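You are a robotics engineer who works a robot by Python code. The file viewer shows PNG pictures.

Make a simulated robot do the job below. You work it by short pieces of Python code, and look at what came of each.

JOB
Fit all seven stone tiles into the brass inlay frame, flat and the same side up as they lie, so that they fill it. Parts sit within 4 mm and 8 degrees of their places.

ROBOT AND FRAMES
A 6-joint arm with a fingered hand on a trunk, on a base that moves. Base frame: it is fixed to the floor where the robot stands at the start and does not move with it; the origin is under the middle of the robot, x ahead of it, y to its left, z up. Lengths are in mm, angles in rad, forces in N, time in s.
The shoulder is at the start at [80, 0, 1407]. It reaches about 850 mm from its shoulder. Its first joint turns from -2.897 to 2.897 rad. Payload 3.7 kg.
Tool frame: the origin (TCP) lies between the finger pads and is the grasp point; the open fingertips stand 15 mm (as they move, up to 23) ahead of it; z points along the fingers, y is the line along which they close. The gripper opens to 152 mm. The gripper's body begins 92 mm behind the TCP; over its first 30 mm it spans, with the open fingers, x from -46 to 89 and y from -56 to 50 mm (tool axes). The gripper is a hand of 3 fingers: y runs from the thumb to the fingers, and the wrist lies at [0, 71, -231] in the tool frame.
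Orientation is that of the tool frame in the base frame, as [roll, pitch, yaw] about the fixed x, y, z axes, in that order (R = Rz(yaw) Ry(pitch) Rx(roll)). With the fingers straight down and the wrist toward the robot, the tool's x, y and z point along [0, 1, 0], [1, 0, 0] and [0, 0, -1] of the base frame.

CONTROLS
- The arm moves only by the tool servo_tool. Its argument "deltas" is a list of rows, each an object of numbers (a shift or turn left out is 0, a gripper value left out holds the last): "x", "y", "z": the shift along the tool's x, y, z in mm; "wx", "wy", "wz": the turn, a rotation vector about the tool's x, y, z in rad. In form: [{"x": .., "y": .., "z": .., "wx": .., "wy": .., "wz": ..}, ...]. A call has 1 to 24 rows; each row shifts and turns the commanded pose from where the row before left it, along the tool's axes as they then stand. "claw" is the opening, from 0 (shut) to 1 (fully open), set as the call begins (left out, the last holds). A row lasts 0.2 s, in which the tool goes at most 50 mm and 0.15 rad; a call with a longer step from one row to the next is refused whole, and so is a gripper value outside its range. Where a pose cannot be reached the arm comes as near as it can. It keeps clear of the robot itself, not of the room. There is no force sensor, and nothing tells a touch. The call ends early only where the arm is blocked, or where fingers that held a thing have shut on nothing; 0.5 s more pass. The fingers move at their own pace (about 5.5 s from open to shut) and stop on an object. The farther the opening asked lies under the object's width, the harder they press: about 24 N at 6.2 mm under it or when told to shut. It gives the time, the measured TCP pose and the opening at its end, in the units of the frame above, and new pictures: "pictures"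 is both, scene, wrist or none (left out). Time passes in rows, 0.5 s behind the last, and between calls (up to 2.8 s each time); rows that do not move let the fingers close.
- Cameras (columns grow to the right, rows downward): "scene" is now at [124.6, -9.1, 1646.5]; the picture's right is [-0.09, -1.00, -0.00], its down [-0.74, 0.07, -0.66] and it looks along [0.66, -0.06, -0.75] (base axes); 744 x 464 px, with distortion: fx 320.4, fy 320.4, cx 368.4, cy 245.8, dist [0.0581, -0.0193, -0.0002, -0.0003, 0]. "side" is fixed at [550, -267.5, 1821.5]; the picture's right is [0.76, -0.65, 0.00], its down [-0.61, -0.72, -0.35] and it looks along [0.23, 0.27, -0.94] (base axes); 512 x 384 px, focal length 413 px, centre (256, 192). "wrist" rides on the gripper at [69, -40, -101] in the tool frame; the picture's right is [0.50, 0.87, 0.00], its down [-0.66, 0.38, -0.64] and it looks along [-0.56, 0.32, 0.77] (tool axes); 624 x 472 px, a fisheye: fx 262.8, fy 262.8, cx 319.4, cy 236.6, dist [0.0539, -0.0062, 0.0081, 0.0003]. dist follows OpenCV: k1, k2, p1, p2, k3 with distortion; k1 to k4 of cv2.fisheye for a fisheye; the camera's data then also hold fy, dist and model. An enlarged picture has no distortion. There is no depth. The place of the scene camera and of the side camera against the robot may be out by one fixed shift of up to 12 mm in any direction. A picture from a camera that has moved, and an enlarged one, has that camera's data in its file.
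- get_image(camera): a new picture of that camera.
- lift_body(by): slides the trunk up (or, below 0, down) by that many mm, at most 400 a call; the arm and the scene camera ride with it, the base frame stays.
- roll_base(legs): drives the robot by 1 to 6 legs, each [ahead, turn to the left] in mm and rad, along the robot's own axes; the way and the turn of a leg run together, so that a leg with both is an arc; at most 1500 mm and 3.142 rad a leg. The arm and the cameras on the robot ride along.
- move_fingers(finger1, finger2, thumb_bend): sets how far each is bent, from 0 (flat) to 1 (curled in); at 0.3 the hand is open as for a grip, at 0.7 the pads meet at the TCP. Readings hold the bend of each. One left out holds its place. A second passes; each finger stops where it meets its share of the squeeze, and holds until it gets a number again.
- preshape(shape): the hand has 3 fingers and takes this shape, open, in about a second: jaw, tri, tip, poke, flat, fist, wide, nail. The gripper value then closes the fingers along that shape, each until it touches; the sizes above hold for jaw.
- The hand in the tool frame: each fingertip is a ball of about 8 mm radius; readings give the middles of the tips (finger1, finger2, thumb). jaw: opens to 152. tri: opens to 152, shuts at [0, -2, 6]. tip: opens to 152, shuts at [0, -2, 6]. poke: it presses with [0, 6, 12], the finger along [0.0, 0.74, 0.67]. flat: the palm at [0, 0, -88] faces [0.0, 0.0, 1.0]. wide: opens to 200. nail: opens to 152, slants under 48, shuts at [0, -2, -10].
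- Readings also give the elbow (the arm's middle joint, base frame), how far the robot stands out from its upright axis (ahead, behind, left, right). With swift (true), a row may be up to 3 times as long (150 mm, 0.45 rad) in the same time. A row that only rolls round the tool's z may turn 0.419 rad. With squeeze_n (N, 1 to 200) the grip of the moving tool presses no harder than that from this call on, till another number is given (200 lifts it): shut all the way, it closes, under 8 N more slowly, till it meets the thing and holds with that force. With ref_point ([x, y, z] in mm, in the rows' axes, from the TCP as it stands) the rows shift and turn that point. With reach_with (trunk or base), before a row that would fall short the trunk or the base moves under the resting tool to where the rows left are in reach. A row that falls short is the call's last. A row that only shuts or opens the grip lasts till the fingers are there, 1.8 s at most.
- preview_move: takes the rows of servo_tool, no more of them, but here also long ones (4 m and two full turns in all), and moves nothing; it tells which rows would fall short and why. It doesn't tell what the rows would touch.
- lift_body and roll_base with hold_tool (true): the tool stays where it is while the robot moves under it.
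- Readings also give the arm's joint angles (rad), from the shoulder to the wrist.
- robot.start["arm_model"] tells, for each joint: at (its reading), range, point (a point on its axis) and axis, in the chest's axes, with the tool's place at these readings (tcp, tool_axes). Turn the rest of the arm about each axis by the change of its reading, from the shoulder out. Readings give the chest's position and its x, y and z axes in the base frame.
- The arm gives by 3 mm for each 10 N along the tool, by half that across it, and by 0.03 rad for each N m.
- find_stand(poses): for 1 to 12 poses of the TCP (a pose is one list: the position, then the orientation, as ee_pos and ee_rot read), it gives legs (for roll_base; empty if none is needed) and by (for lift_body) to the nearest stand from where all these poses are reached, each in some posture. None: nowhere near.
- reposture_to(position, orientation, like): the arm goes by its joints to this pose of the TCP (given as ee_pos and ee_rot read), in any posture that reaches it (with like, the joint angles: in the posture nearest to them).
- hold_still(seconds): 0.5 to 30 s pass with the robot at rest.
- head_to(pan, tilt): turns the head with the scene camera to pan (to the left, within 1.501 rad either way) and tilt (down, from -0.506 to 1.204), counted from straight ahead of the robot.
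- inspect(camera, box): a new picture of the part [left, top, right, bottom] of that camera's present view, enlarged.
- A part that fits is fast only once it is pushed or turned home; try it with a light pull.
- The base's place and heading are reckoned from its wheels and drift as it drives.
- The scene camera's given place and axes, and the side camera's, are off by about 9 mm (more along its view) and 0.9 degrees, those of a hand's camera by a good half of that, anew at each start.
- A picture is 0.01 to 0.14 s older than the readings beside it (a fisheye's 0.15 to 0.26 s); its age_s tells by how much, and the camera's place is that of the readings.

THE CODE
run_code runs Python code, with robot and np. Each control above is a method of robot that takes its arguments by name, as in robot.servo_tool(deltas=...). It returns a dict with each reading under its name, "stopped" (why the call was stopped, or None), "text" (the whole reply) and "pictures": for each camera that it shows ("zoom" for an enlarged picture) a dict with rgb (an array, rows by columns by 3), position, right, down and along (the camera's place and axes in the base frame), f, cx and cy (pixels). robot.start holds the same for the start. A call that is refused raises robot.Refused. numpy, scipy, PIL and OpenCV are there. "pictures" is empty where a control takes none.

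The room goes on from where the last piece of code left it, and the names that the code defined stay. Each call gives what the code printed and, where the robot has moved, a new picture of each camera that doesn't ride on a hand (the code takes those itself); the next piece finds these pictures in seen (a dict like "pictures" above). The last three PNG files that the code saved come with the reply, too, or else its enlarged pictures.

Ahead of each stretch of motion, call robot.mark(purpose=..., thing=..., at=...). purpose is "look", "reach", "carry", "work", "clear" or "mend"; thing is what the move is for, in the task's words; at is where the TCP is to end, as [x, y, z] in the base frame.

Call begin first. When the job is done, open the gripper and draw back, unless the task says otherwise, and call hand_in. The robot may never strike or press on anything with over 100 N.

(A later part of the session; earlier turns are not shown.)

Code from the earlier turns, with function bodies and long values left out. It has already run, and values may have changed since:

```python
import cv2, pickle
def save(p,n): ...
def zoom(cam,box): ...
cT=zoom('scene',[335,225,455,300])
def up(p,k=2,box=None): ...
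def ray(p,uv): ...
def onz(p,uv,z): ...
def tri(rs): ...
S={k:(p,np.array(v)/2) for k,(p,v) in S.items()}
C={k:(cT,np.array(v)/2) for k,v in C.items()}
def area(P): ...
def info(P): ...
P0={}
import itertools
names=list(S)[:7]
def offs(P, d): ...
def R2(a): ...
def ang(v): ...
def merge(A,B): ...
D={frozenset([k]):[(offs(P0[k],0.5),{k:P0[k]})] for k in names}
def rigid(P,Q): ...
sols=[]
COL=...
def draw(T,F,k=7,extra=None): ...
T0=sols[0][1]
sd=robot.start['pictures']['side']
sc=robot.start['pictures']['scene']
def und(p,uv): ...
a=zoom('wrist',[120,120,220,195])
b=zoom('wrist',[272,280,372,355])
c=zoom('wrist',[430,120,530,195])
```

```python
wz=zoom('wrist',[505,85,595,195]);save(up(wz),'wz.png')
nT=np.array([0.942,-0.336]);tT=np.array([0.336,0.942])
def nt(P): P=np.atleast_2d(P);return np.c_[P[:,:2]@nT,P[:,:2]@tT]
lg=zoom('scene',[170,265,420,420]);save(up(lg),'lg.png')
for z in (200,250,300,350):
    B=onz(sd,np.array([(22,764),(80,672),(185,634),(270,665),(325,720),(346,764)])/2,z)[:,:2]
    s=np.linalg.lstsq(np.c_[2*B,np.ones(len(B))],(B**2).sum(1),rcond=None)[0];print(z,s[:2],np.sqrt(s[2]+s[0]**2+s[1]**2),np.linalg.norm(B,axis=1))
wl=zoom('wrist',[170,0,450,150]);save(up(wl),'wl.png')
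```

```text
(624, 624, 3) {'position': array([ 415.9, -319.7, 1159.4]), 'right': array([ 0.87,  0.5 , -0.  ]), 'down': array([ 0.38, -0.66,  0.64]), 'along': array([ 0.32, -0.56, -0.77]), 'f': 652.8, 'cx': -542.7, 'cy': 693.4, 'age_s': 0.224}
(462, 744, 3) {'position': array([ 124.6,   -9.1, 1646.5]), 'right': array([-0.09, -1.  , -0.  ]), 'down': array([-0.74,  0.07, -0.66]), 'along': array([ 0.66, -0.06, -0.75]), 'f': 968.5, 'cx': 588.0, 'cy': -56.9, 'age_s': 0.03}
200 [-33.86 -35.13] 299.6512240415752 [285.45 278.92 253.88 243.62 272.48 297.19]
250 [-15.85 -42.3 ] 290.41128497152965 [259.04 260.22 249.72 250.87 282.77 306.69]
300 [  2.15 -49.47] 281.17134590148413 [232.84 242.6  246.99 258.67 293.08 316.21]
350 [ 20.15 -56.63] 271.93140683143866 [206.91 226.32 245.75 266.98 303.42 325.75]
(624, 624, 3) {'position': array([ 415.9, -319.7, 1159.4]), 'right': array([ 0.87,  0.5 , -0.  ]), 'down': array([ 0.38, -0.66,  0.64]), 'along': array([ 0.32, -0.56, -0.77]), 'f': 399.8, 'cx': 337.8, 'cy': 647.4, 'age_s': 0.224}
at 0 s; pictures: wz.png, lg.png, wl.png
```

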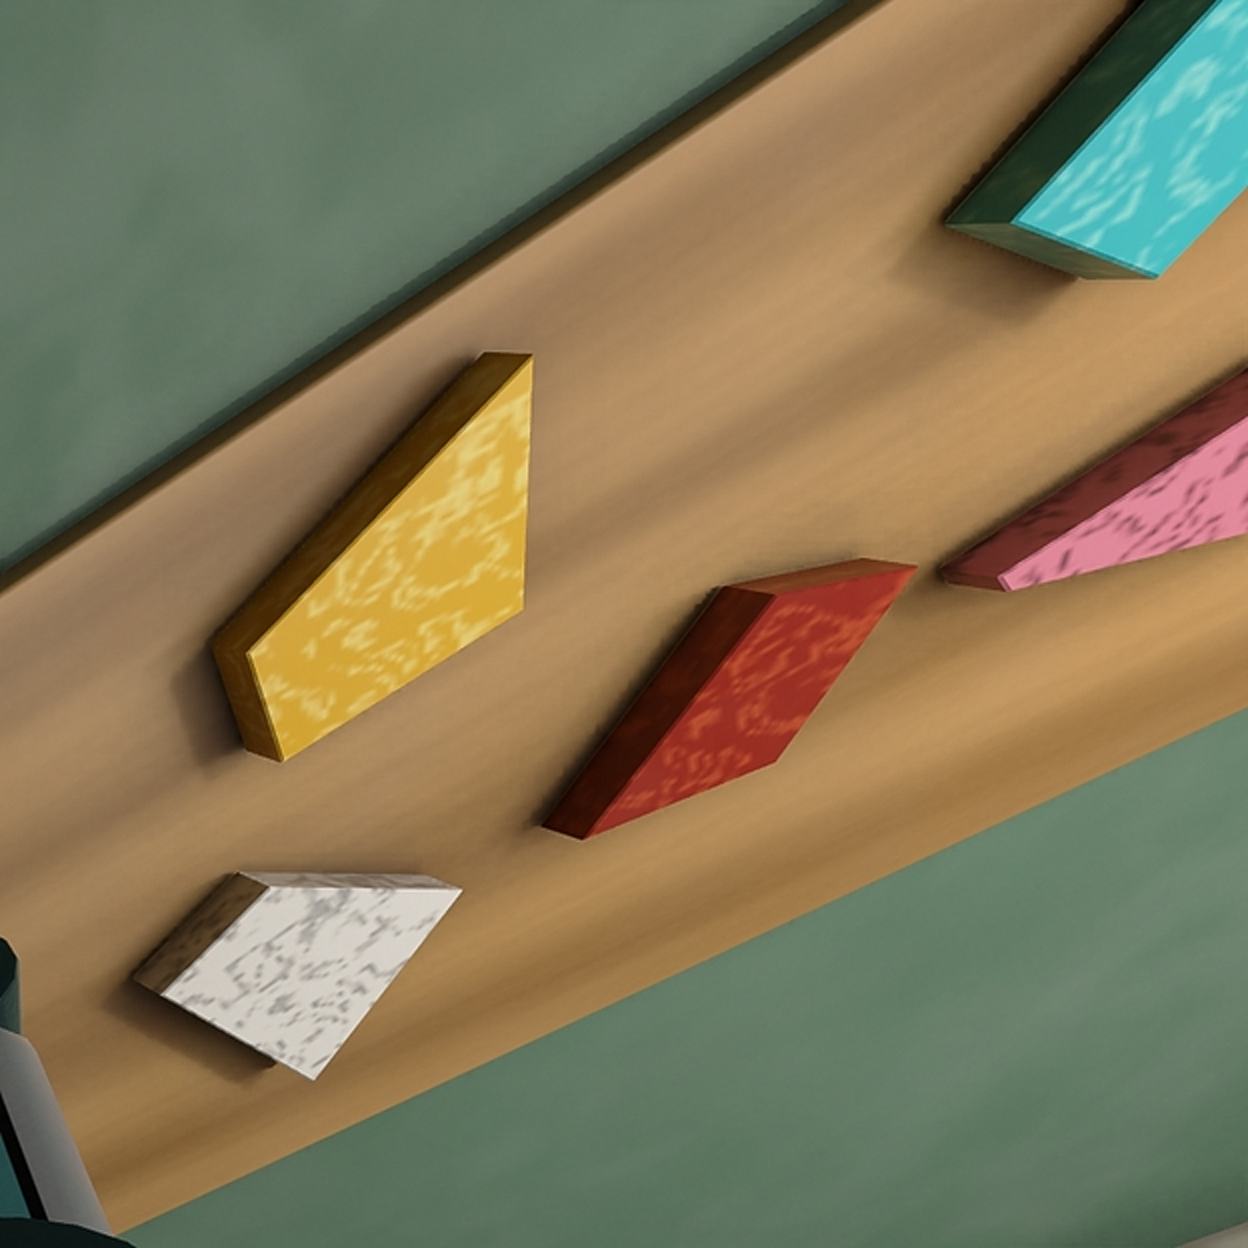

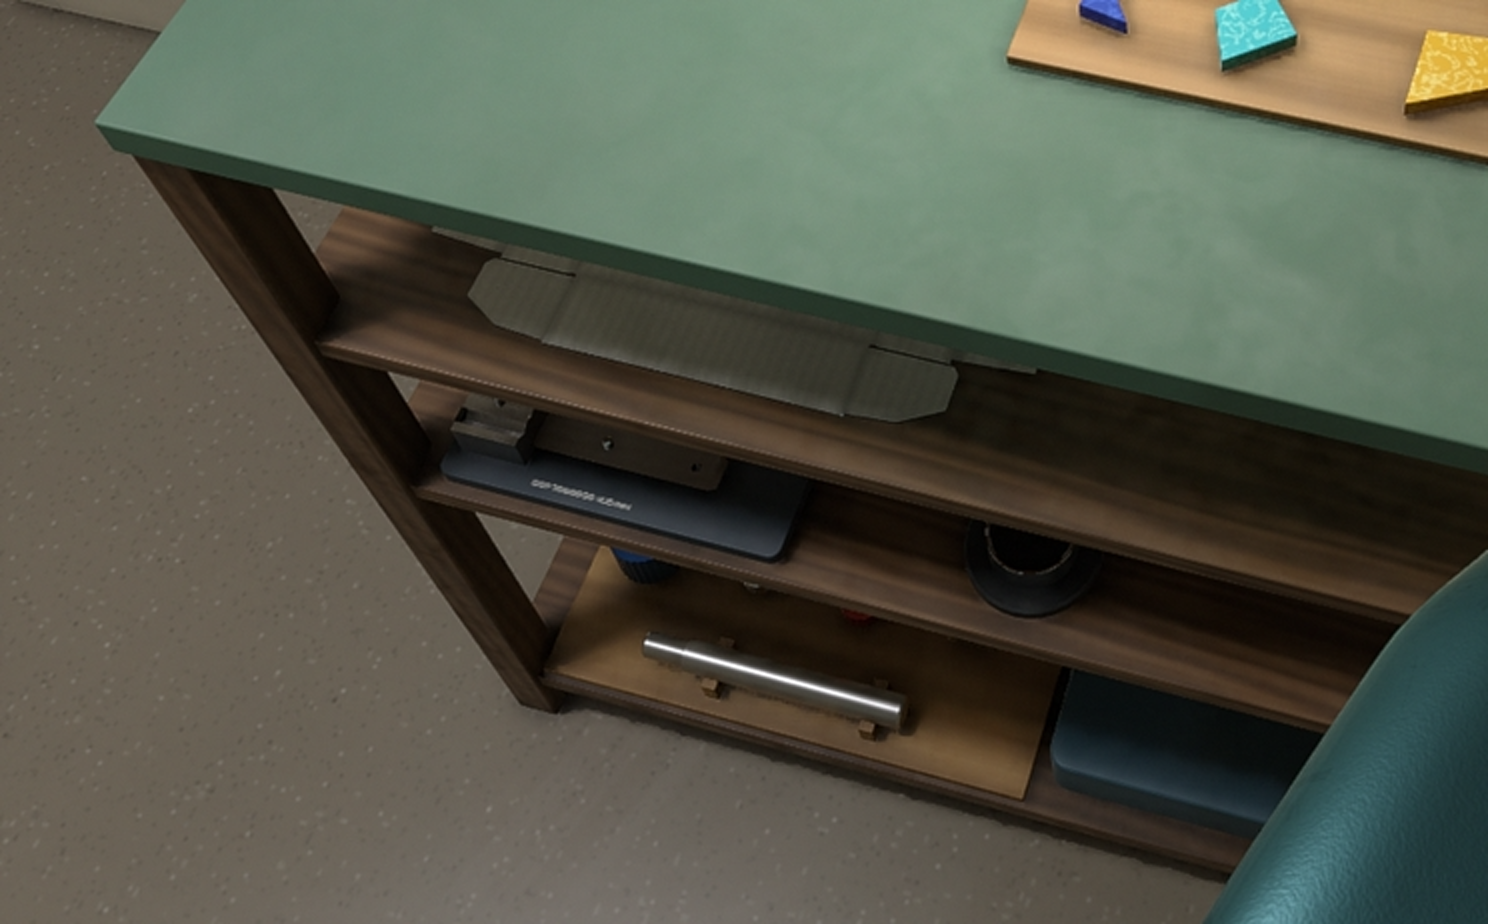

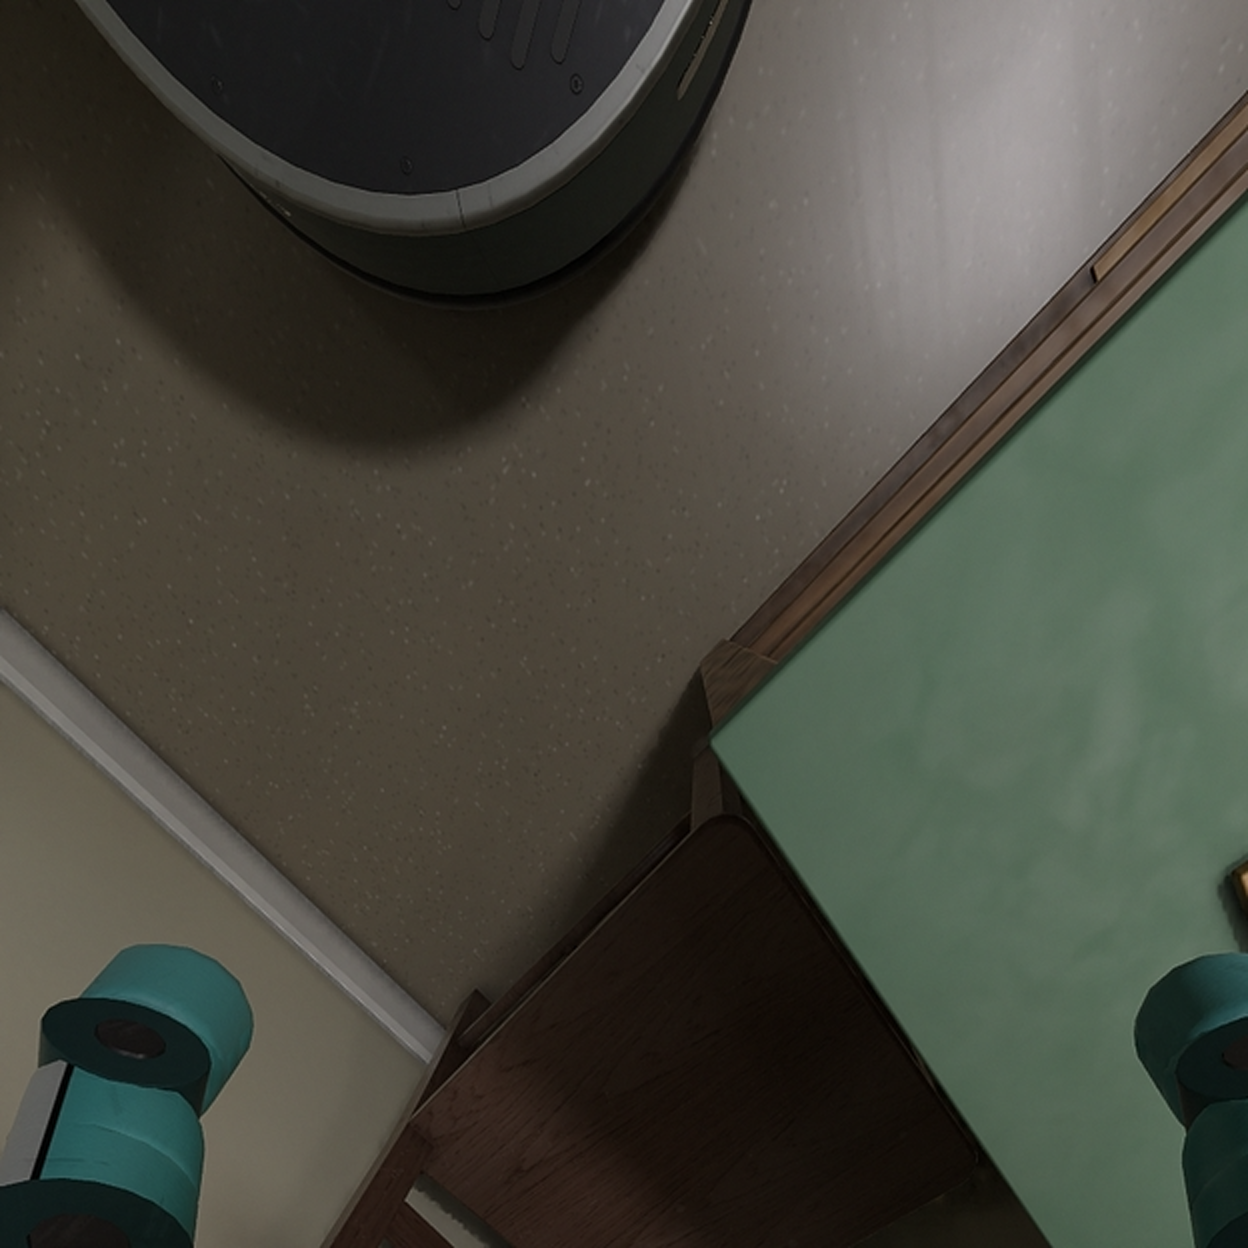

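```python
from scipy.optimize import least_squares
from scipy.spatial.transform import Rotation as Rot
W={'yellow':{0:(533,354),1:(524,608),2:(283,762),3:(248,654)},'red':{0:(917,567),1:(777,762),2:(583,839),3:(776,595)},'white':{0:(462,889),1:(315,1080),2:(162,995),3:(270,886)},'cyan':{2:(1013,222),1:(1158,277)}}
Wb={'yellow':{0:(483,352),3:(213,645),2:(246,749)},'red':{0:(860,558),3:(723,586),2:(542,825)},'white':{3:(236,872),2:(134,978)},'cyan':{2:(947,222)}}
Cb={'yellow':{0:(883,722)},'cyan':{3:(511,635),2:(663,582)},'red':{3:(805,460),0:(737,414)},'white':{3:(1122,511)},'blue':{2:(318,559)},'green':{0:(222,381)},'pink':{3:(702,371)}}
def Rc(p): 
    M=np.c_[p['right'],p['down'],p['along']];u,s,vt=np.linalg.svd(M);return u@vt
def projc(p,X,d=np.zeros(6)):
    R=Rc(p);Y=((np.atleast_2d(X)-p['position'])@R-d[:3])@Rot.from_rotvec(d[3:]).as_matrix()
    return np.c_[Y[:,0]/Y[:,2]*p['f']+p['cx'],Y[:,1]/Y[:,2]*p['f']+p['cy']]
keys=names+['fout']
def unp(x):
    d=x[:18].reshape(3,6);zt,zf,h=x[18:21];i=21;G={}
    for k in keys:
        n=len(P0[k]);G[k]=np.c_[x[i:i+2*n].reshape(n,2),np.full(n,zf if k=='fout' else zt)];i+=2*n
    return d,zt,zf,h,G
def res(x):
    d,zt,zf,h,G=unp(x);r=[]
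    for k in keys:
        r+=[(projc(S[k][0],G[k],d[0])-S[k][1]).ravel()/0.7,(projc(C[k][0],G[k],d[1])-C[k][1]).ravel()/0.7]
        for i,uv in W.get(k,{}).items(): r.append((projc(wz,G[k][i],d[2])[0]-np.array(uv)/2)/1.2)
        for i,uv in Wb.get(k,{}).items(): r.append((projc(wz,G[k][i]-[0,0,h],d[2])[0]-np.array(uv)/2)/1.2)
        for i,uv in Cb.get(k,{}).items(): r.append((projc(cT,G[k][i]-[0,0,h],d[1])[0]-np.array(uv)/2)/0.7)
    r+=[d[0]/([7]*3+[0.01]*3),d[1]/([7]*3+[0.01]*3),d[2]/([3]*3+[0.006]*3)]
    return np.concatenate(r)
x0=np.r_[np.zeros(18),870,872,9,np.concatenate([P0[k].ravel() for k in keys])]
o=least_squares(res,x0,x_scale='jac');d0,zt,zf,h,G0=unp(o.x);cov=np.linalg.inv(o.jac.T@o.jac)
print(d0*[1,1,1,57.3,57.3,57.3],zt,zf,h,np.sqrt(np.diag(cov))[18:23],np.sqrt(np.mean(o.fun**2)))
for k in keys: print(k,G0[k].mean(0),nt(G0[k].mean(0)),*info(G0[k][:,:2]))
def corr(p,d):
    q=dict(p);R=Rc(p);q['position']=p['position']+R@d[:3];R=R@Rot.from_rotvec(d[3:]).as_matrix();q['right'],q['down'],q['along']=R.T;return q
zt_=zt-16
print('top corner',nt(onz(corr(lg,d0[1]),np.array([(96,125),(1486,447)])/2,zt_)),'leg',nt(onz(corr(lg,d0[1]),np.array([(522,704),(556,712)])/2,0)))
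print('top corner',nt(onz(corr(wl,d0[2]),np.array([(711,738),(1247,205)])/2,zt_)),'leg',nt(onz(corr(wl,d0[2]),np.array([(700,664),(724,640)])/2,0)))
print('base',onz(corr(wl,d0[2]),np.array([(300,243),(470,306),(600,265),(700,140),(752,5)])/2,40))
```

```text
[[ 4.04  0.17  4.62  0.28  0.43  0.48]
 [ 7.88  0.45 -7.86  0.15  0.12 -0.24]
 [ 1.17 -1.06 -0.6  -0.11 -0.37 -0.34]] 864.2168485896683 867.2122969989379 9.413536725703299 [4.99 5.04 0.18 4.97 3.97] 0.4718349296152058
green [803.76 -56.8  864.22] [[776.22 216.56]] [19.36 41.12  2.93 36.08 30.76] [ 68.36 132.53 136.75  83.33 119.04]
blue [745.22 -39.84 864.22] [[715.38 212.87]] [28.7  39.91 27.66] [90.15 43.87 45.98]
pink [ 797.91 -126.74  864.22] [[794.22 148.71]] [22.61 54.12  4.8  48.66 28.53] [ 94.71 108.49 138.8   78.56 119.45]
cyan [ 721.83 -114.31  864.22] [[718.38 134.85]] [32.15 32.59 42.15 33.  ] [110.78  86.95  90.75  71.52]
red [ 767.92 -187.51  864.22] [[786.38  81.39]] [35.17 30.79 45.45 22.7 ] [ 85.6  112.23  60.36 101.81]
white [ 749.96 -263.08  864.22] [[794.86   4.17]] [46.18 54.33 26.37 42.66] [ 89.1   68.06  94.87 107.97]
yellow [ 686.21 -216.27  864.22] [[719.07  26.84]] [48.33 39.37 28.41 50.59] [ 58.87  98.61  90.26 112.26]
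fout [953.78  92.95 867.21] [[867.23 408.03]] [94.71 93.54 64.83 61.23 88.28] [ 83.62 101.03 110.85 109.37 135.12]
top corner [[523.24 682.1 ]
 [526.05 -16.22]] leg [[531.83 683.18]
 [532.94 652.97]]
top corner [[ 526.5  -171.82]
 [ 527.15  -10.64]] leg [[ 539.03 -170.92]
 [ 540.02 -137.04]]
base [[  -1.3  -269.67   40.  ]
 [ 139.6  -228.87   40.  ]
 [ 230.38 -149.84   40.  ]
 [ 272.89  -50.61   40.  ]
 [ 275.8    22.34   40.  ]]
at 0 s; pictures: none, as the robot has not moved
```

```python
AM=robot.start['arm_model'];q_at=np.array(AM['at']);LIM=np.array(AM['range']);PT=np.array(AM['point']);AX=np.array(AM['axis'])
def fk(q,pts=False):
    R=np.eye(3);t=np.zeros(3);P=[]
    for i in range(7):
        P.append(R@PT[i]+t)
        if i==2: continue
        Ri=Rot.from_rotvec(AX[i]/np.linalg.norm(AX[i])*(q[i]-q_at[i])).as_matrix()
        t=t+R@(PT[i]-Ri@PT[i]);R=R@Ri
    out=(R@np.array(AM['tcp'])+t,R@np.array(AM['tool_axes']).T)
    return out+(np.array(P),) if pts else out
p,R,P=fk(np.zeros(7),True);print(p,R,P)
def Rphi(phi): return Rot.from_euler('xyz',[np.pi,0,np.radians(phi-90)]).as_matrix()
idx=[0,1,3,4,5,6]
def ik(p,R,q0):
    def f(x):
        q=np.zeros(7);q[idx]=x;a,B=fk(q);return np.r_[a-p,300*Rot.from_matrix(R.T@B).as_rotvec()]
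    o=least_squares(f,np.array(q0)[idx],method='lm',max_nfev=200);q=np.zeros(7);q[idx]=o.x;return q,np.linalg.norm(o.fun)
for r_,dz in ((450,-350),(560,-350),(450,-450),(560,-280)):
    print(r_,dz);q=np.array([0,0.8,0,1,0,-1,0.])
    for ph in range(0,181,20):
        q,e=ik(np.array([80+r_,0,dz]),Rphi(ph),q);print('  ',ph,q,round(e,1),fk(q,True)[2][3])
```

```text
[ 173.88    0.26 -824.97] [[-0.    0.77  0.64]
 [ 1.    0.    0.  ]
 [-0.    0.64 -0.77]] [[  79.9     0.2    98.3 ]
 [  79.89    0.2     0.1 ]
 [  79.87    0.29 -102.33]
 [ 114.87    0.16 -341.25]
 [  79.87    0.17 -425.  ]
 [  79.82    0.16 -602.97]
 [  79.82    0.15 -672.96]]
450 -350
   0 [ 0.    0.45  0.    1.97  0.   -1.72 -3.14] 0.0 [ 259.62    0.11 -292.21]
   20 [ 0.06  0.46  0.    1.95  0.26 -1.75 -3.42] 0.0 [ 262.51  -11.4  -290.18]
   40 [ 0.11  0.49  0.    1.89  0.5  -1.82 -3.69] 0.0 [ 270.78  -21.81 -284.2 ]
   60 [ 0.15  0.54  0.    1.79  0.69 -1.94 -3.95] 0.0 [ 283.23  -29.93 -274.66]
   80 [ 0.16  0.6   0.    1.68  0.83 -2.08 -4.2 ] 0.0 [ 298.28  -34.66 -262.27]
   100 [ 0.15  0.66  0.    1.55  0.89 -2.24 -4.47] 0.0 [ 314.15  -35.22 -248.12]
   120 [ 0.13  0.72  0.    1.43  0.88 -2.41 -4.76] 0.0 [ 329.05  -31.39 -233.71]
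   140 [ 0.09  0.77  0.    1.33  0.75 -2.57 -5.13] 0.0 [ 341.27  -23.54 -220.96]
   160 [ 0.05  0.8   0.    1.26  0.46 -2.7  -5.63] 0.0 [ 349.32  -12.6  -212.01]
   180 [ 0.    0.81  0.    1.23 -0.   -2.75 -6.28] 0.0 [ 352.14    0.01 -208.76]
560 -350
   0 [ 0.    0.72  0.    1.43  0.   -1.45 -3.14] 0.0 [ 331.2     0.11 -233.54]
   20 [ 0.05  0.73  0.    1.4   0.25 -1.48 -3.48] 0.0 [ 334.08  -12.34 -230.07]
   40 [ 0.09  0.77  0.    1.32  0.47 -1.56 -3.8 ] 0.0 [ 342.44  -23.48 -219.56]
   60 [ 0.12  0.84  0.    1.18  0.64 -1.68 -4.12] 0.0 [ 355.41  -32.05 -201.88]
   80 [ 0.13  0.93  0.    0.99  0.72 -1.81 -4.45] 0.0 [ 371.83  -37.03 -176.34]
   100 [ 0.12  1.05  0.    0.73  0.71 -1.92 -4.8 ] 0.0 [ 390.84  -37.76 -139.95]
   120 [ 0.1   1.27  0.    0.24  0.58 -1.9  -5.26] 2.4 [414.6  -34.37 -67.14]
   140 [ 0.07  1.28  0.    0.24  0.44 -2.04 -5.57] 15.7 [415.84 -24.85 -65.16]
   160 [ 0.04  1.28  0.    0.24  0.24 -2.13 -5.91] 24.2 [416.78 -13.02 -63.74]
   180 [ 0.    1.28  0.    0.24 -0.   -2.16 -6.28] 27.2 [417.14   0.02 -63.22]
450 -450
   0 [ 0.    0.3   0.    1.78  0.   -1.38 -3.14] 0.0 [ 213.54    0.12 -315.94]
   20 [ 0.06  0.31  0.    1.76  0.26 -1.42 -3.51] 0.0 [ 217.54   -8.55 -314.1 ]
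   40 [ 0.11  0.35  0.    1.7   0.49 -1.53 -3.84] 0.0 [ 228.86  -16.98 -308.54]
   60 [ 0.15  0.41  0.    1.6   0.65 -1.68 -4.15] 0.0 [ 245.61  -24.36 -299.37]
   80 [ 0.16  0.48  0.    1.48  0.73 -1.86 -4.44] 0.0 [ 265.52  -29.43 -286.97]
   100 [ 0.15  0.55  0.    1.35  0.75 -2.03 -4.73] 0.0 [ 286.33  -31.02 -272.22]
   120 [ 0.13  0.62  0.    1.22  0.68 -2.19 -5.05] 0.0 [ 305.86  -28.45 -256.54]
   140 [ 0.09  0.69  0.    1.1   0.53 -2.32 -5.42] 0.0 [ 322.04  -21.79 -242.03]
   160 [ 0.05  0.73  0.    1.02  0.29 -2.4  -5.83] 0.0 [ 332.86  -11.82 -231.43]
   180 [ 0.    0.74  0.    0.99 -0.   -2.43 -6.28] 0.0 [ 336.71    0.02 -227.47]
560 -280
   0 [ 0.    0.83  0.    1.5   0.   -1.63 -3.14] 0.0 [ 355.48    0.1  -204.35]
   20 [ 0.05  0.84  0.    1.47  0.25 -1.65 -3.43] 0.0 [ 357.58  -13.5  -201.01]
   40 [ 0.09  0.88  0.    1.39  0.48 -1.72 -3.72] 0.0 [ 363.76  -25.4  -190.97]
   60 [ 0.12  0.94  0.    1.26  0.65 -1.82 -4.02] 0.0 [ 373.44  -34.17 -174.25]
   80 [ 0.13  1.01  0.    1.08  0.76 -1.94 -4.32] 0.0 [ 385.67  -38.79 -150.64]
   100 [ 0.12  1.11  0.    0.86  0.77 -2.06 -4.66] 0.0 [ 399.31  -38.8  -119.05]
   120 [ 0.1   1.26  0.    0.53  0.66 -2.13 -5.07] 0.0 [413.55 -34.27 -72.22]
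   140 [ 0.07  1.39  0.    0.24  0.47 -2.15 -5.51] 8.3 [421.   -25.27 -27.09]
   160 [ 0.04  1.39  0.    0.24  0.26 -2.25 -5.88] 17.0 [421.77 -13.25 -26.09]
   180 [ 0.    1.39  0.    0.24 -0.   -2.29 -6.28] 20.0 [422.06   0.02 -25.71]
at 0 s; pictures: none, as the robot has not moved
```

```python
PK={k:G0[k][:,:2].copy() for k in names}
FO=G0['fout'][:,:2].copy();FI=offs(FO,-5.0)
def normals(P):
    e=np.roll(P,-1,0)-P;u=e/np.linalg.norm(e,axis=1)[:,None];return np.c_[-u[:,1],u[:,0]],u,np.linalg.norm(e,axis=1)
def cen(P):
    Q=np.roll(P,-1,0);c=P[:,0]*Q[:,1]-P[:,1]*Q[:,0];return ((P+Q)*c[:,None]).sum(0)/(3*c.sum())
# contacts: (tile,edge,other,edge)
ADJ=[('white',0,'yellow',3),('white',1,'red',0),('white',1,'green',0),('white',3,'cyan',2),('yellow',0,'pink',3),('yellow',2,'blue',2),('pink',4,'cyan',1),('red',1,'green',4),('green',1,'blue',1),('yellow',3,'cyan',1)]
WALL=[('white',2,1),('yellow',1,4),('pink',0,2),('pink',1,3),('pink',2,4),('cyan',0,2),('cyan',3,1),('red',2,0),('red',3,1),('green',3,0),('green',2,4),('blue',0,4)]
def gap_pair(A,i,B,j):
    n,u,L=normals(A);a=A[i];b0=B[j];b1=B[(j+1)%len(B)]
    s=np.array([(b1-a)@u[i],(b0-a)@u[i]]);g=np.array([(b1-a)@n[i],(b0-a)@n[i]])
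    return np.interp(np.clip(s,0,L[i]),s,g)
def gap_wall(A,i,F,j):
    n,u,L=normals(F);return -(A[[i,(i+1)%len(A)]]-F[j])@n[j]
def mv(P,x): c=cen(P);return (P-c)@R2(x[2]).T+c+x[:2]
def layout(T,F):
    def f(x):
        U={k:mv(T[k],x[3*i:3*i+3]) for i,k in enumerate(names)}
        return np.concatenate([gap_pair(U[a],i,U[b],j)-x[-2] for a,i,b,j in ADJ]+[gap_wall(U[a],i,F,j)-x[-1] for a,i,j in WALL])
    o=least_squares(f,np.zeros(23));print('gaps',o.x[-2:],'rms',np.sqrt(np.mean(o.fun**2)))
    return {k:mv(T[k],o.x[3*i:3*i+3]) for i,k in enumerate(names)}
def fitto(P,Q): th,t,e=rigid(P,Q);return P@R2(th).T+t
th,t,e=rigid(P0['fout'],FO)
TG=layout({k:fitto(PK[k],T0[k]@R2(th).T+t) for k in names},FI)
def sdist(P,q): return -cv2.pointPolygonTest(np.float32(P-P[0]).reshape(-1,1,2),tuple(map(float,q-P[0])),True)
def grasp(P,phi,tr,r=7.8):
    n,u,L=normals(P);a=np.radians(phi+np.array([0,-120,-240]));U=np.c_[np.cos(a),np.sin(a)];tr=list(tr)
    A=np.c_[n[tr],(n[tr]*U).sum(1)];b=r+(n[tr]*P[tr]).sum(1);s=np.linalg.solve(A,b)
    B=s[:2]+s[2]*U;sp=((B-P[tr])*u[tr]).sum(1);mar=np.minimum(sp,L[tr]-sp)
    dev=np.degrees(np.arctan2(U[:,0]*n[tr][:,1]-U[:,1]*n[tr][:,0],(U*n[tr]).sum(1)))
    return dict(c=s[:2],rho=s[2],B=B,mar=mar,dev=dev,phi=phi,tr=tuple(tr))
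for k in names:
    P=TG[k];print(k,round(np.degrees(rigid(PK[k],P)[0]),1))
    for tr in itertools.combinations(range(len(P)),3):
        gs=[grasp(P,ph,tr) for ph in range(0,360,2)];gs=[g for g in gs if g['mar'].min()>2.5 and abs(g['dev']).max()<38]
        if gs:
            g=min(gs,key=lambda g:abs(g['dev']).max())
            print('  ',tr,g['phi'],(gs[0]['phi'],gs[-1]['phi']),'dev',g['dev'].round(),'mar',g['mar'].round(),'rho %.1f'%g['rho'],'com %.1f'%np.linalg.norm(g['c']-cen(P)),[[m for m in names if m!=k and sdist(TG[m],b)<9] for b in g['B']])
```

```text
gaps [0.64 1.45] rms 0.11333447580743282
green 165.1
   (1, 3, 4) 194 (186, 202) dev [-10. -29.  30.] mar [10. 17. 14.] rho 21.2 com 3.1 [['blue', 'yellow'], [], ['red']]
blue 82.0
   (0, 1, 2) 126 (104, 148) dev [ 15.  -1. -15.] mar [12. 20. 12.] rho 16.4 com 2.0 [[], ['green'], ['yellow']]
pink -130.1
   (0, 1, 3) 278 (276, 278) dev [-21.  27.   5.] mar [ 3. 24.  3.] rho 25.9 com 9.2 [['cyan'], [], ['cyan', 'white', 'yellow']]
   (1, 3, 4) 192 (186, 200) dev [ -7. -29.  30.] mar [14. 20.  8.] rho 24.8 com 5.9 [[], ['yellow'], ['cyan']]
cyan -124.4
   (0, 2, 3) 224 (224, 228) dev [ 32. -30. -19.] mar [ 4.  3. 14.] rho 27.7 com 1.4 [[], ['white', 'yellow'], []]
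red -166.6
   (0, 1, 2) 258 (248, 268) dev [-27.  26.  26.] mar [16. 12. 13.] rho 23.1 com 4.7 [['white'], ['green'], []]
   (0, 2, 3) 198 (194, 202) dev [ 33. -34.   8.] mar [ 5. 18. 10.] rho 24.1 com 4.7 [['white'], [], []]
white 134.6
   (0, 1, 3) 152 (134, 172) dev [ 11.  19. -18.] mar [22. 17. 15.] rho 27.6 com 2.1 [['yellow'], ['red'], ['cyan']]
yellow 155.5
   (0, 1, 3) 242 (224, 260) dev [-20.  19. -19.] mar [23. 15.  9.] rho 27.7 com 1.6 [['pink'], [], ['green', 'white']]
at 0 s; pictures: none, as the robot has not moved
```

```python
sdC=corr(sd,d0[0]);scC=corr(sc,d0[1])
def tr2(a,b):
    o1,d1=ray(sdC,np.array(a)/2);o2,d2=ray(scC,und(sc,np.array(b)/2));X,e=tri([(o1,d1[0]),(o2,d2[0])]);return X,nt(X),np.round(e,1)
print('card',tr2((718,132),(748,146)));print('lamp',tr2((873,492),(966,207)))
L1=np.hypot(35,341.35);a1=np.arctan2(35,341.35);L2=np.hypot(35,261.72);a2=np.arctan2(35,261.72)
R00=fk(np.zeros(7))[1]
def Rz(a): return Rot.from_rotvec([0,0,a]).as_matrix()
def Ry(a): return Rot.from_rotvec([0,a,0]).as_matrix()
def aik(p,R,st):
    # st = x,y,heading,chest z
    Rb=Rz(st[2]);p=Rb.T@(np.array(p)-[st[0],st[1],st[3]]);R=Rb.T@R
    w=p+R@[0,70.7,-230.5]-[79.9,0.2,0.1];L=np.linalg.norm(w);c=(L*L-L1*L1-L2*L2)/(2*L1*L2)
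    if abs(c)>1: return None
    b=np.arccos(c);az=np.arctan2(w[1],w[0]);g=np.arctan2(np.hypot(w[0],w[1]),-w[2])
    j2=g-np.arctan2(L2*np.sin(b),L1+L2*c)-a1;j4=b+a1+a2
    M=(Rz(az)@Ry(-(j2+j4))).T@R@R00.T
    e=Rot.from_matrix(M).as_euler('ZYZ')
    return np.array([-az,j2,0,j4,-e[0],-e[1],-e[2]])
print(aik(robot.start['ee_pos'],Rphi(180),[0,0,0,1406.9]))
def marg(q):
    if q is None: return -1
    return min(q[5]+2.007,3.0-abs(q[6]),(q[3]-0.35)*0.4)
def stand(n,t,hz): c=n*nT+t*tT;return [c[0],c[1],-0.3426,hz]
PH={'green':(194,(1,3,4)),'red':(198,(0,2,3)),'pink':(192,(1,3,4)),'cyan':(224,(0,2,3)),'white':(152,(0,1,3)),'yellow':(245,(0,1,3)),'blue':(130,(0,1,2))}
def band(p,phi,n,t):
    hs=[hz for hz in range(1100,1481,10) if min(marg(aik([*p,z],Rphi(phi),stand(n,t,hz))) for z in (877,892))>0.04]
    return (hs[0],hs[-1]) if hs else None
for n_,t_ in ((220,230),(220,280),(220,330),(190,300)):
    print(n_,t_)
    for k,(ph,tr) in PH.items():
        d=np.degrees(rigid(PK[k],TG[k])[0]);out=[]
        for j in range(3):
            f=(ph+120*j)%360;b=band(cen(TG[k]),f,n_,t_)
            if b: out.append((f,band(cen(PK[k]),f-d,n_,t_),b))
        print('  ',k,out)
```

```text
card (array([ 881.94,  -99.12, 1370.45]), array([[864.09, 202.96]]), array([2.1, 2.1]))
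lamp (array([ 792.25, -327.  , 1333.44]), array([[856.17, -41.84]]), array([2.4, 2.4]))
[ 0.72  1.2   0.    0.4  -0.51 -2.1  -0.87]
220 230
   green [(314, None, (1100, 1310)), (74, (1240, 1480), (1100, 1220))]
   red [(318, None, (1100, 1250))]
   pink [(312, (1350, 1390), (1100, 1410)), (72, None, (1120, 1340))]
   cyan [(344, (1460, 1460), (1220, 1380))]
   white [(32, (1100, 1420), (1100, 1330))]
   yellow []
   blue [(10, (1240, 1480), (1370, 1400))]
220 280
   green [(314, None, (1100, 1360)), (74, (1220, 1480), (1100, 1270))]
   red [(318, None, (1100, 1310))]
   pink [(312, (1340, 1360), (1100, 1440)), (72, None, (1170, 1350))]
   cyan []
   white [(272, None, (1100, 1210)), (32, (1100, 1390), (1100, 1350))]
   yellow [(5, (1340, 1430), (1260, 1450))]
   blue [(10, (1220, 1480), (1170, 1430))]
220 330
   green [(314, None, (1100, 1400)), (74, (1190, 1480), (1100, 1290))]
   red [(318, None, (1100, 1350))]
   pink [(312, None, (1100, 1450)), (72, (1320, 1320), (1200, 1350))]
   cyan []
   white [(272, None, (1100, 1270)), (32, (1100, 1350), (1100, 1360))]
   yellow [(245, None, (1250, 1280)), (5, (1290, 1400), (1100, 1460))]
   blue [(250, None, (1230, 1260)), (10, (1200, 1480), (1100, 1450))]
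190 300
   green [(314, None, (1100, 1310))]
   red [(318, None, (1100, 1240))]
   pink [(312, None, (1100, 1400)), (72, None, (1100, 1270))]
   cyan []
   white [(32, (1100, 1310), (1100, 1280))]
   yellow [(5, (1290, 1370), (1110, 1410))]
   blue [(10, (1190, 1480), (1100, 1390))]
at 0 s; pictures: none, as the robot has not moved
```

```python
CAND={'white':(32,56),'green':(66,74),'red':(20,28,56,64,74),'cyan':(285,295,304),'pink':(275,282,306),'yellow':(2,10),'blue':(6,14)}
for n_,t_ in ((230,270),(230,300),(230,330)):
    print(n_,t_)
    for k,fs in CAND.items():
        d=np.degrees(rigid(PK[k],TG[k])[0])
        print('  ',k,[(f,band(cen(PK[k]),f-d,n_,t_),band(cen(TG[k]),f,n_,t_)) for f in fs])
```

```text
230 270
   white [(32, (1100, 1410), (1100, 1370)), (56, (1100, 1450), (1100, 1320))]
   green [(66, (1260, 1480), (1100, 1320)), (74, (1230, 1480), (1100, 1290))]
   red [(20, None, (1100, 1350)), (28, None, (1100, 1340)), (56, (1300, 1400), (1100, 1270)), (64, (1270, 1420), (1100, 1230)), (74, (1230, 1440), (1100, 1140))]
   cyan [(285, (1340, 1480), (1100, 1330)), (295, (1380, 1480), (1100, 1350)), (304, (1410, 1480), (1100, 1370))]
   pink [(275, (1250, 1460), (1170, 1380)), (282, (1270, 1440), (1140, 1390)), (306, (1350, 1400), (1100, 1440))]
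   yellow [(2, (1360, 1450), (1450, 1460)), (10, (1340, 1460), (1120, 1460))]
   blue [(6, (1240, 1480), (1420, 1440)), (14, (1220, 1480), (1100, 1440))]
230 300
   white [(32, (1100, 1390), (1100, 1380)), (56, (1100, 1430), (1100, 1330))]
   green [(66, (1240, 1480), (1100, 1330)), (74, (1220, 1480), (1100, 1310))]
   red [(20, None, (1100, 1360)), (28, (1320, 1320), (1100, 1350)), (56, (1270, 1390), (1100, 1280)), (64, (1240, 1400), (1100, 1250)), (74, (1200, 1420), (1100, 1180))]
   cyan [(285, (1350, 1480), (1100, 1350)), (295, (1380, 1480), (1100, 1370)), (304, (1410, 1480), (1100, 1390))]
   pink [(275, (1250, 1440), (1170, 1400)), (282, (1280, 1430), (1140, 1410)), (306, (1350, 1380), (1100, 1450))]
   yellow [(2, (1340, 1430), (1320, 1470)), (10, (1310, 1440), (1100, 1460))]
   blue [(6, (1230, 1480), (1290, 1450)), (14, (1210, 1480), (1100, 1450))]
230 330
   white [(32, (1100, 1370), (1100, 1380)), (56, (1100, 1400), (1100, 1330))]
   green [(66, (1230, 1480), (1100, 1340)), (74, (1200, 1480), (1130, 1320))]
   red [(20, None, (1100, 1370)), (28, None, (1100, 1360)), (56, (1240, 1370), (1100, 1290)), (64, (1210, 1390), (1100, 1260)), (74, (1170, 1410), (1100, 1200))]
   cyan [(285, (1350, 1480), (1100, 1360)), (295, (1380, 1470), (1100, 1380)), (304, (1410, 1460), (1100, 1400))]
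   pink [(275, (1250, 1420), (1160, 1410)), (282, (1280, 1400), (1130, 1420)), (306, (1340, 1350), (1100, 1460))]
   yellow [(2, (1310, 1410), (1200, 1470)), (10, (1280, 1420), (1100, 1470))]
   blue [(6, (1210, 1480), (1180, 1460)), (14, (1200, 1480), (1100, 1460))]
at 0 s; pictures: none, as the robot has not moved
```

```python
robot.mark(purpose='reach',thing='white stone tile',at=[622,-296,920])
r=robot.lift_body(by=-137);print(r['text'])
r=robot.roll_base(legs=[[0,np.radians(44.6)],[280,0],[134.5,-np.radians(64.2)]]);print(r['text'])
w=robot.get_image(camera='wrist');print(w.keys());save(up(w['pictures']['wrist']),'w.png')
```

```text
t: 2.3
ee_pos: [455.3, -389.3, 921.3]
ee_rot: [-3.142, 0.002, 1.57]
finger_gap: 151.9
shape: jaw
bend: [0.3, 0.3, 0.3]
fingertips: [[73.2, 42.0, 6.3], [-72.5, 41.7, 5.6], [-0.3, -84.2, 5.0]]
joint angles: [0.717, 1.36, 0.0, 0.035, -0.466, -1.922, -0.761]
elbow: [337.2, -224.8, 1231.6]
trunk travel left (down, up): [-630.0, 210.0]
robot x, y, heading: [-1.2, 1.1, -0.002]
stands out: [588.0, 268.0, 304.0, 475.0]
chest position: [-0.9, -0.3, 1268.7]
chest axes: [[1.0, 0.0, 0.0002], [0.0, 1.0, 0.0], [-0.0002, 0.0, 1.0]]
head pan, tilt: [-0.094, 0.845]
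t: 9.2
ee_pos: [623.2, -294.3, 919.9]
ee_rot: [-3.141, 0.0, 1.226]
finger_gap: 151.9
shape: jaw
bend: [0.3, 0.3, 0.3]
fingertips: [[73.2, 42.0, 6.3], [-72.5, 41.7, 5.6], [-0.3, -84.2, 5.0]]
joint angles: [0.717, 1.358, 0.0, 0.035, -0.466, -1.92, -0.759]
elbow: [569.6, -99.7, 1230.8]
trunk travel left (down, up): [-630.0, 210.0]
robot x, y, heading: [327.7, 225.2, -0.345]
stands out: [588.0, 268.0, 304.0, 475.0]
chest position: [327.8, 226.4, 1269.9]
chest axes: [[0.9409, -0.3386, 0.0001], [0.3386, 0.9409, 0.0], [-0.0001, 0.0001, 1.0]]
head pan, tilt: [-0.094, 0.845]
dict_keys(['stopped', 'text', 'taken', 'pictures'])
at 9 s; pictures: scene, side, w.png
```

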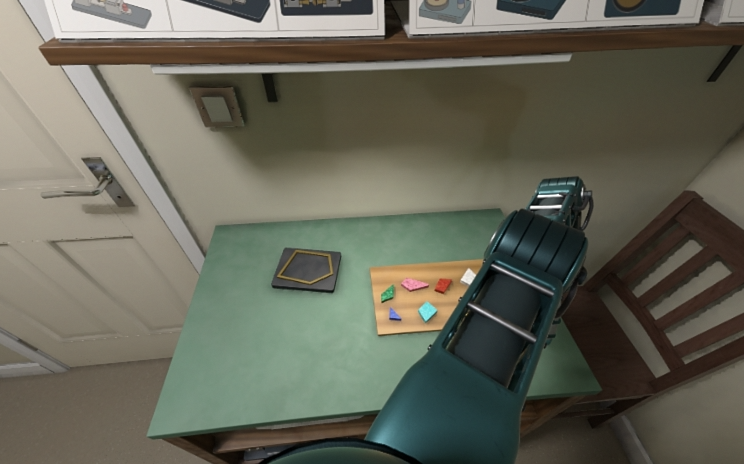

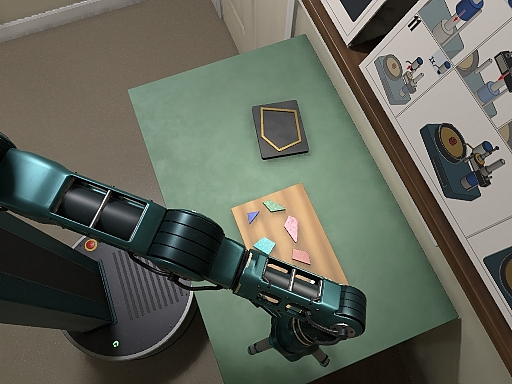

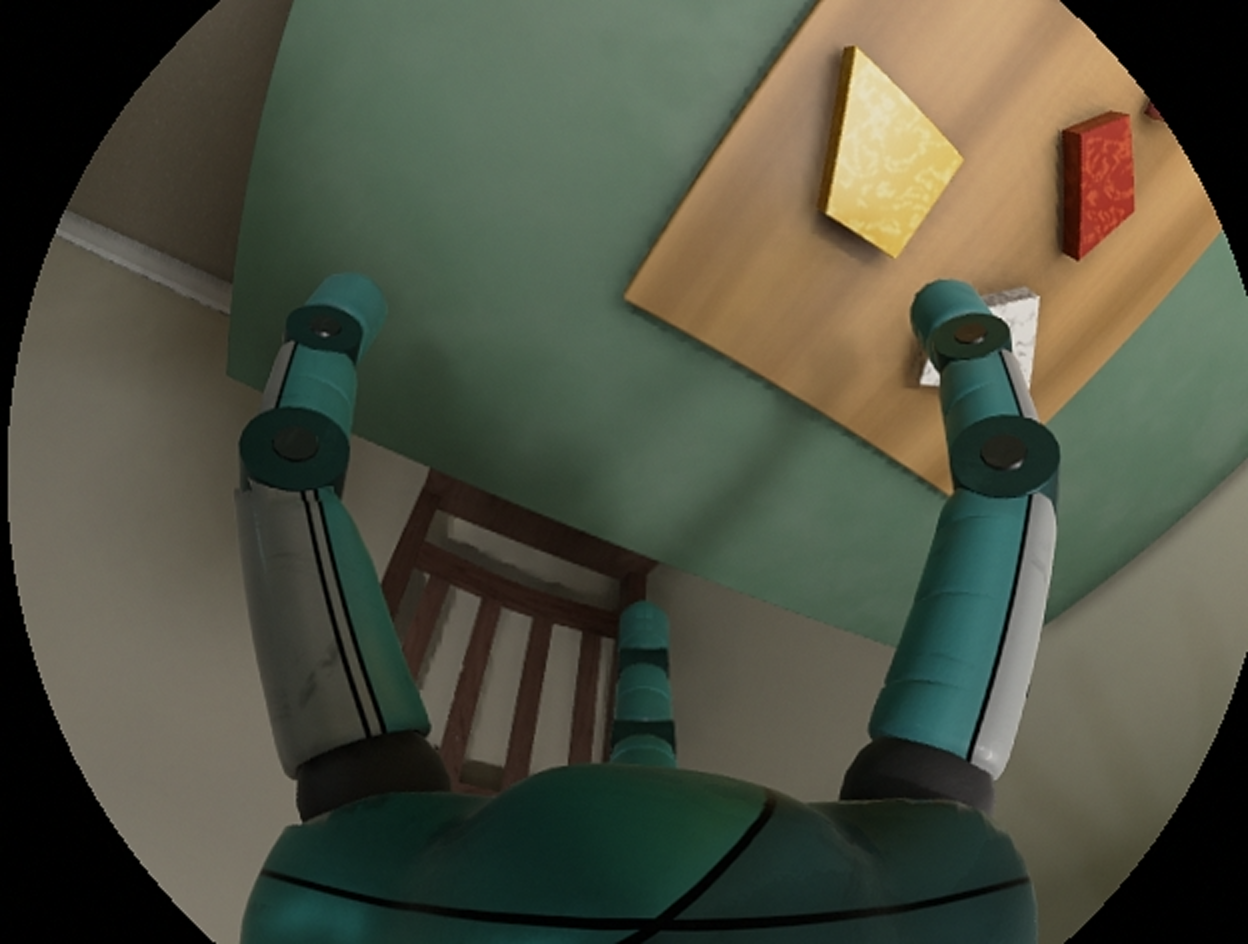

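```python
last=r
def pose(r): return np.array(r['ee_pos'],float),Rot.from_euler('xyz',r['ee_rot']).as_matrix()
def proj(p,X):
    Y=(np.atleast_2d(X)-p['position'])@Rc(p)
    if p.get('model')=='fisheye':
        rr=np.hypot(Y[:,0],Y[:,1]);th=np.arctan2(rr,Y[:,2]);k=p['dist'];td=th*(1+k[0]*th**2+k[1]*th**4+k[2]*th**6+k[3]*th**8)
        return np.c_[Y[:,0]/rr*td*p['f']+p['cx'],Y[:,1]/rr*td*p['f']+p['cy']]
    x=Y[:,:2]/Y[:,2:]
    if p.get('model')=='radial':
        r2=(x**2).sum(1)[:,None];x=x*(1+p['dist'][0]*r2+p['dist'][1]*r2**2)
    return x*p['f']+[p['cx'],p['cy']]
def z3(P,z): return np.c_[P[:,:2],np.full(len(P),z)]
HE=d0[2].copy();ZT=864.2;H=9.5;ZF=867.2
VIEWS=[]
def zbox(cam,full,X,pad=10):
    uv=proj(full,X);Hh,Ww=full['rgb'].shape[:2]
    lo=uv.min(0)-pad;hi=uv.max(0)+pad;c=(lo+hi)/2
    if c[0]<10 or c[1]<10 or c[0]>Ww-10 or c[1]>Hh-10: return None
    if cam=='wrist' and (np.hypot(c[0]-319,c[1]-236)>290 or c[1]>385): return None
    b=[int(max(0,lo[0])),int(max(0,lo[1])),int(min(Ww,hi[0])),int(min(Hh,hi[1]))]
    try: return robot.inspect(camera=cam,box=b)['pictures']['zoom']
    except robot.Refused as e: print('refused',b,e);return None
def snap(objs,pad=10):
    full=robot.get_image(camera='wrist')['pictures']['wrist'];V=dict(full=full,r=last,z={});fc=corr(full,HE)
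    for k,X in objs.items():
        p=zbox('wrist',fc,X,pad)
        if p is not None: V['z'][k]=p
    VIEWS.append(V);return V
def prism(P,z): return np.r_[z3(P,z),z3(P,z-H)]
def overlay(p,polys,k=1,d=None,col=(255,0,255)):
    q=corr(p,HE if d is None else d);im=up(p,k).copy()
    for X in polys:
        Xs=np.concatenate([np.linspace(X[i],X[(i+1)%len(X)],6) for i in range(len(X))])
        cv2.polylines(im,[np.int32((proj(q,Xs)*k-0.5)*16)],True,col,1,cv2.LINE_AA,4)
    return im
def mosaic(ims,n=3):
    h_=max(i.shape[0] for i in ims);w_=max(i.shape[1] for i in ims);n=min(n,len(ims));rows=-(-len(ims)//n)
    M=np.zeros((rows*h_,n*w_,3),np.uint8)
    for i,im in enumerate(ims): M[i//n*h_:i//n*h_+im.shape[0],i%n*w_:i%n*w_+im.shape[1]]=im
    return M
V=snap({k:prism(PK[k],ZT) for k in names},pad=20)
save(mosaic([overlay(p,[z3(PK[k],ZT)]) for k,p in V['z'].items()]),'m.png')
cF2=zoom('scene',[246,232,370,309]);save(up(cF2,3,[150,80,590,380]),'cF2.png')
cT2=zoom('scene',[364,260,488,337])
sh=zoom('side',[240,315,335,384]);save(up(sh),'sh.png')
```

```text
(462, 744, 3) {'position': array([ 440.8,  175.3, 1509.6]), 'right': array([-0.43, -0.91,  0.  ]), 'down': array([-0.68,  0.32, -0.66]), 'along': array([ 0.6 , -0.28, -0.75]), 'f': 1924.9, 'cx': 731.8, 'cy': 82.7, 'age_s': 0.056}
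(462, 744, 3) {'position': array([ 440.8,  175.3, 1509.6]), 'right': array([-0.43, -0.91,  0.  ]), 'down': array([-0.68,  0.32, -0.66]), 'along': array([ 0.6 , -0.28, -0.75]), 'f': 1929.0, 'cx': 27.8, 'cy': -85.1, 'age_s': 0.056}
(384, 512, 3) {'position': array([ 550. , -267.5, 1821.5]), 'right': array([ 0.76, -0.65,  0.  ]), 'down': array([-0.61, -0.72, -0.35]), 'along': array([ 0.23,  0.27, -0.94]), 'f': 2225.5, 'cx': 86.2, 'cy': -650.8, 'age_s': 0.047}
at 9 s; pictures: m.png, cF2.png, sh.png
```

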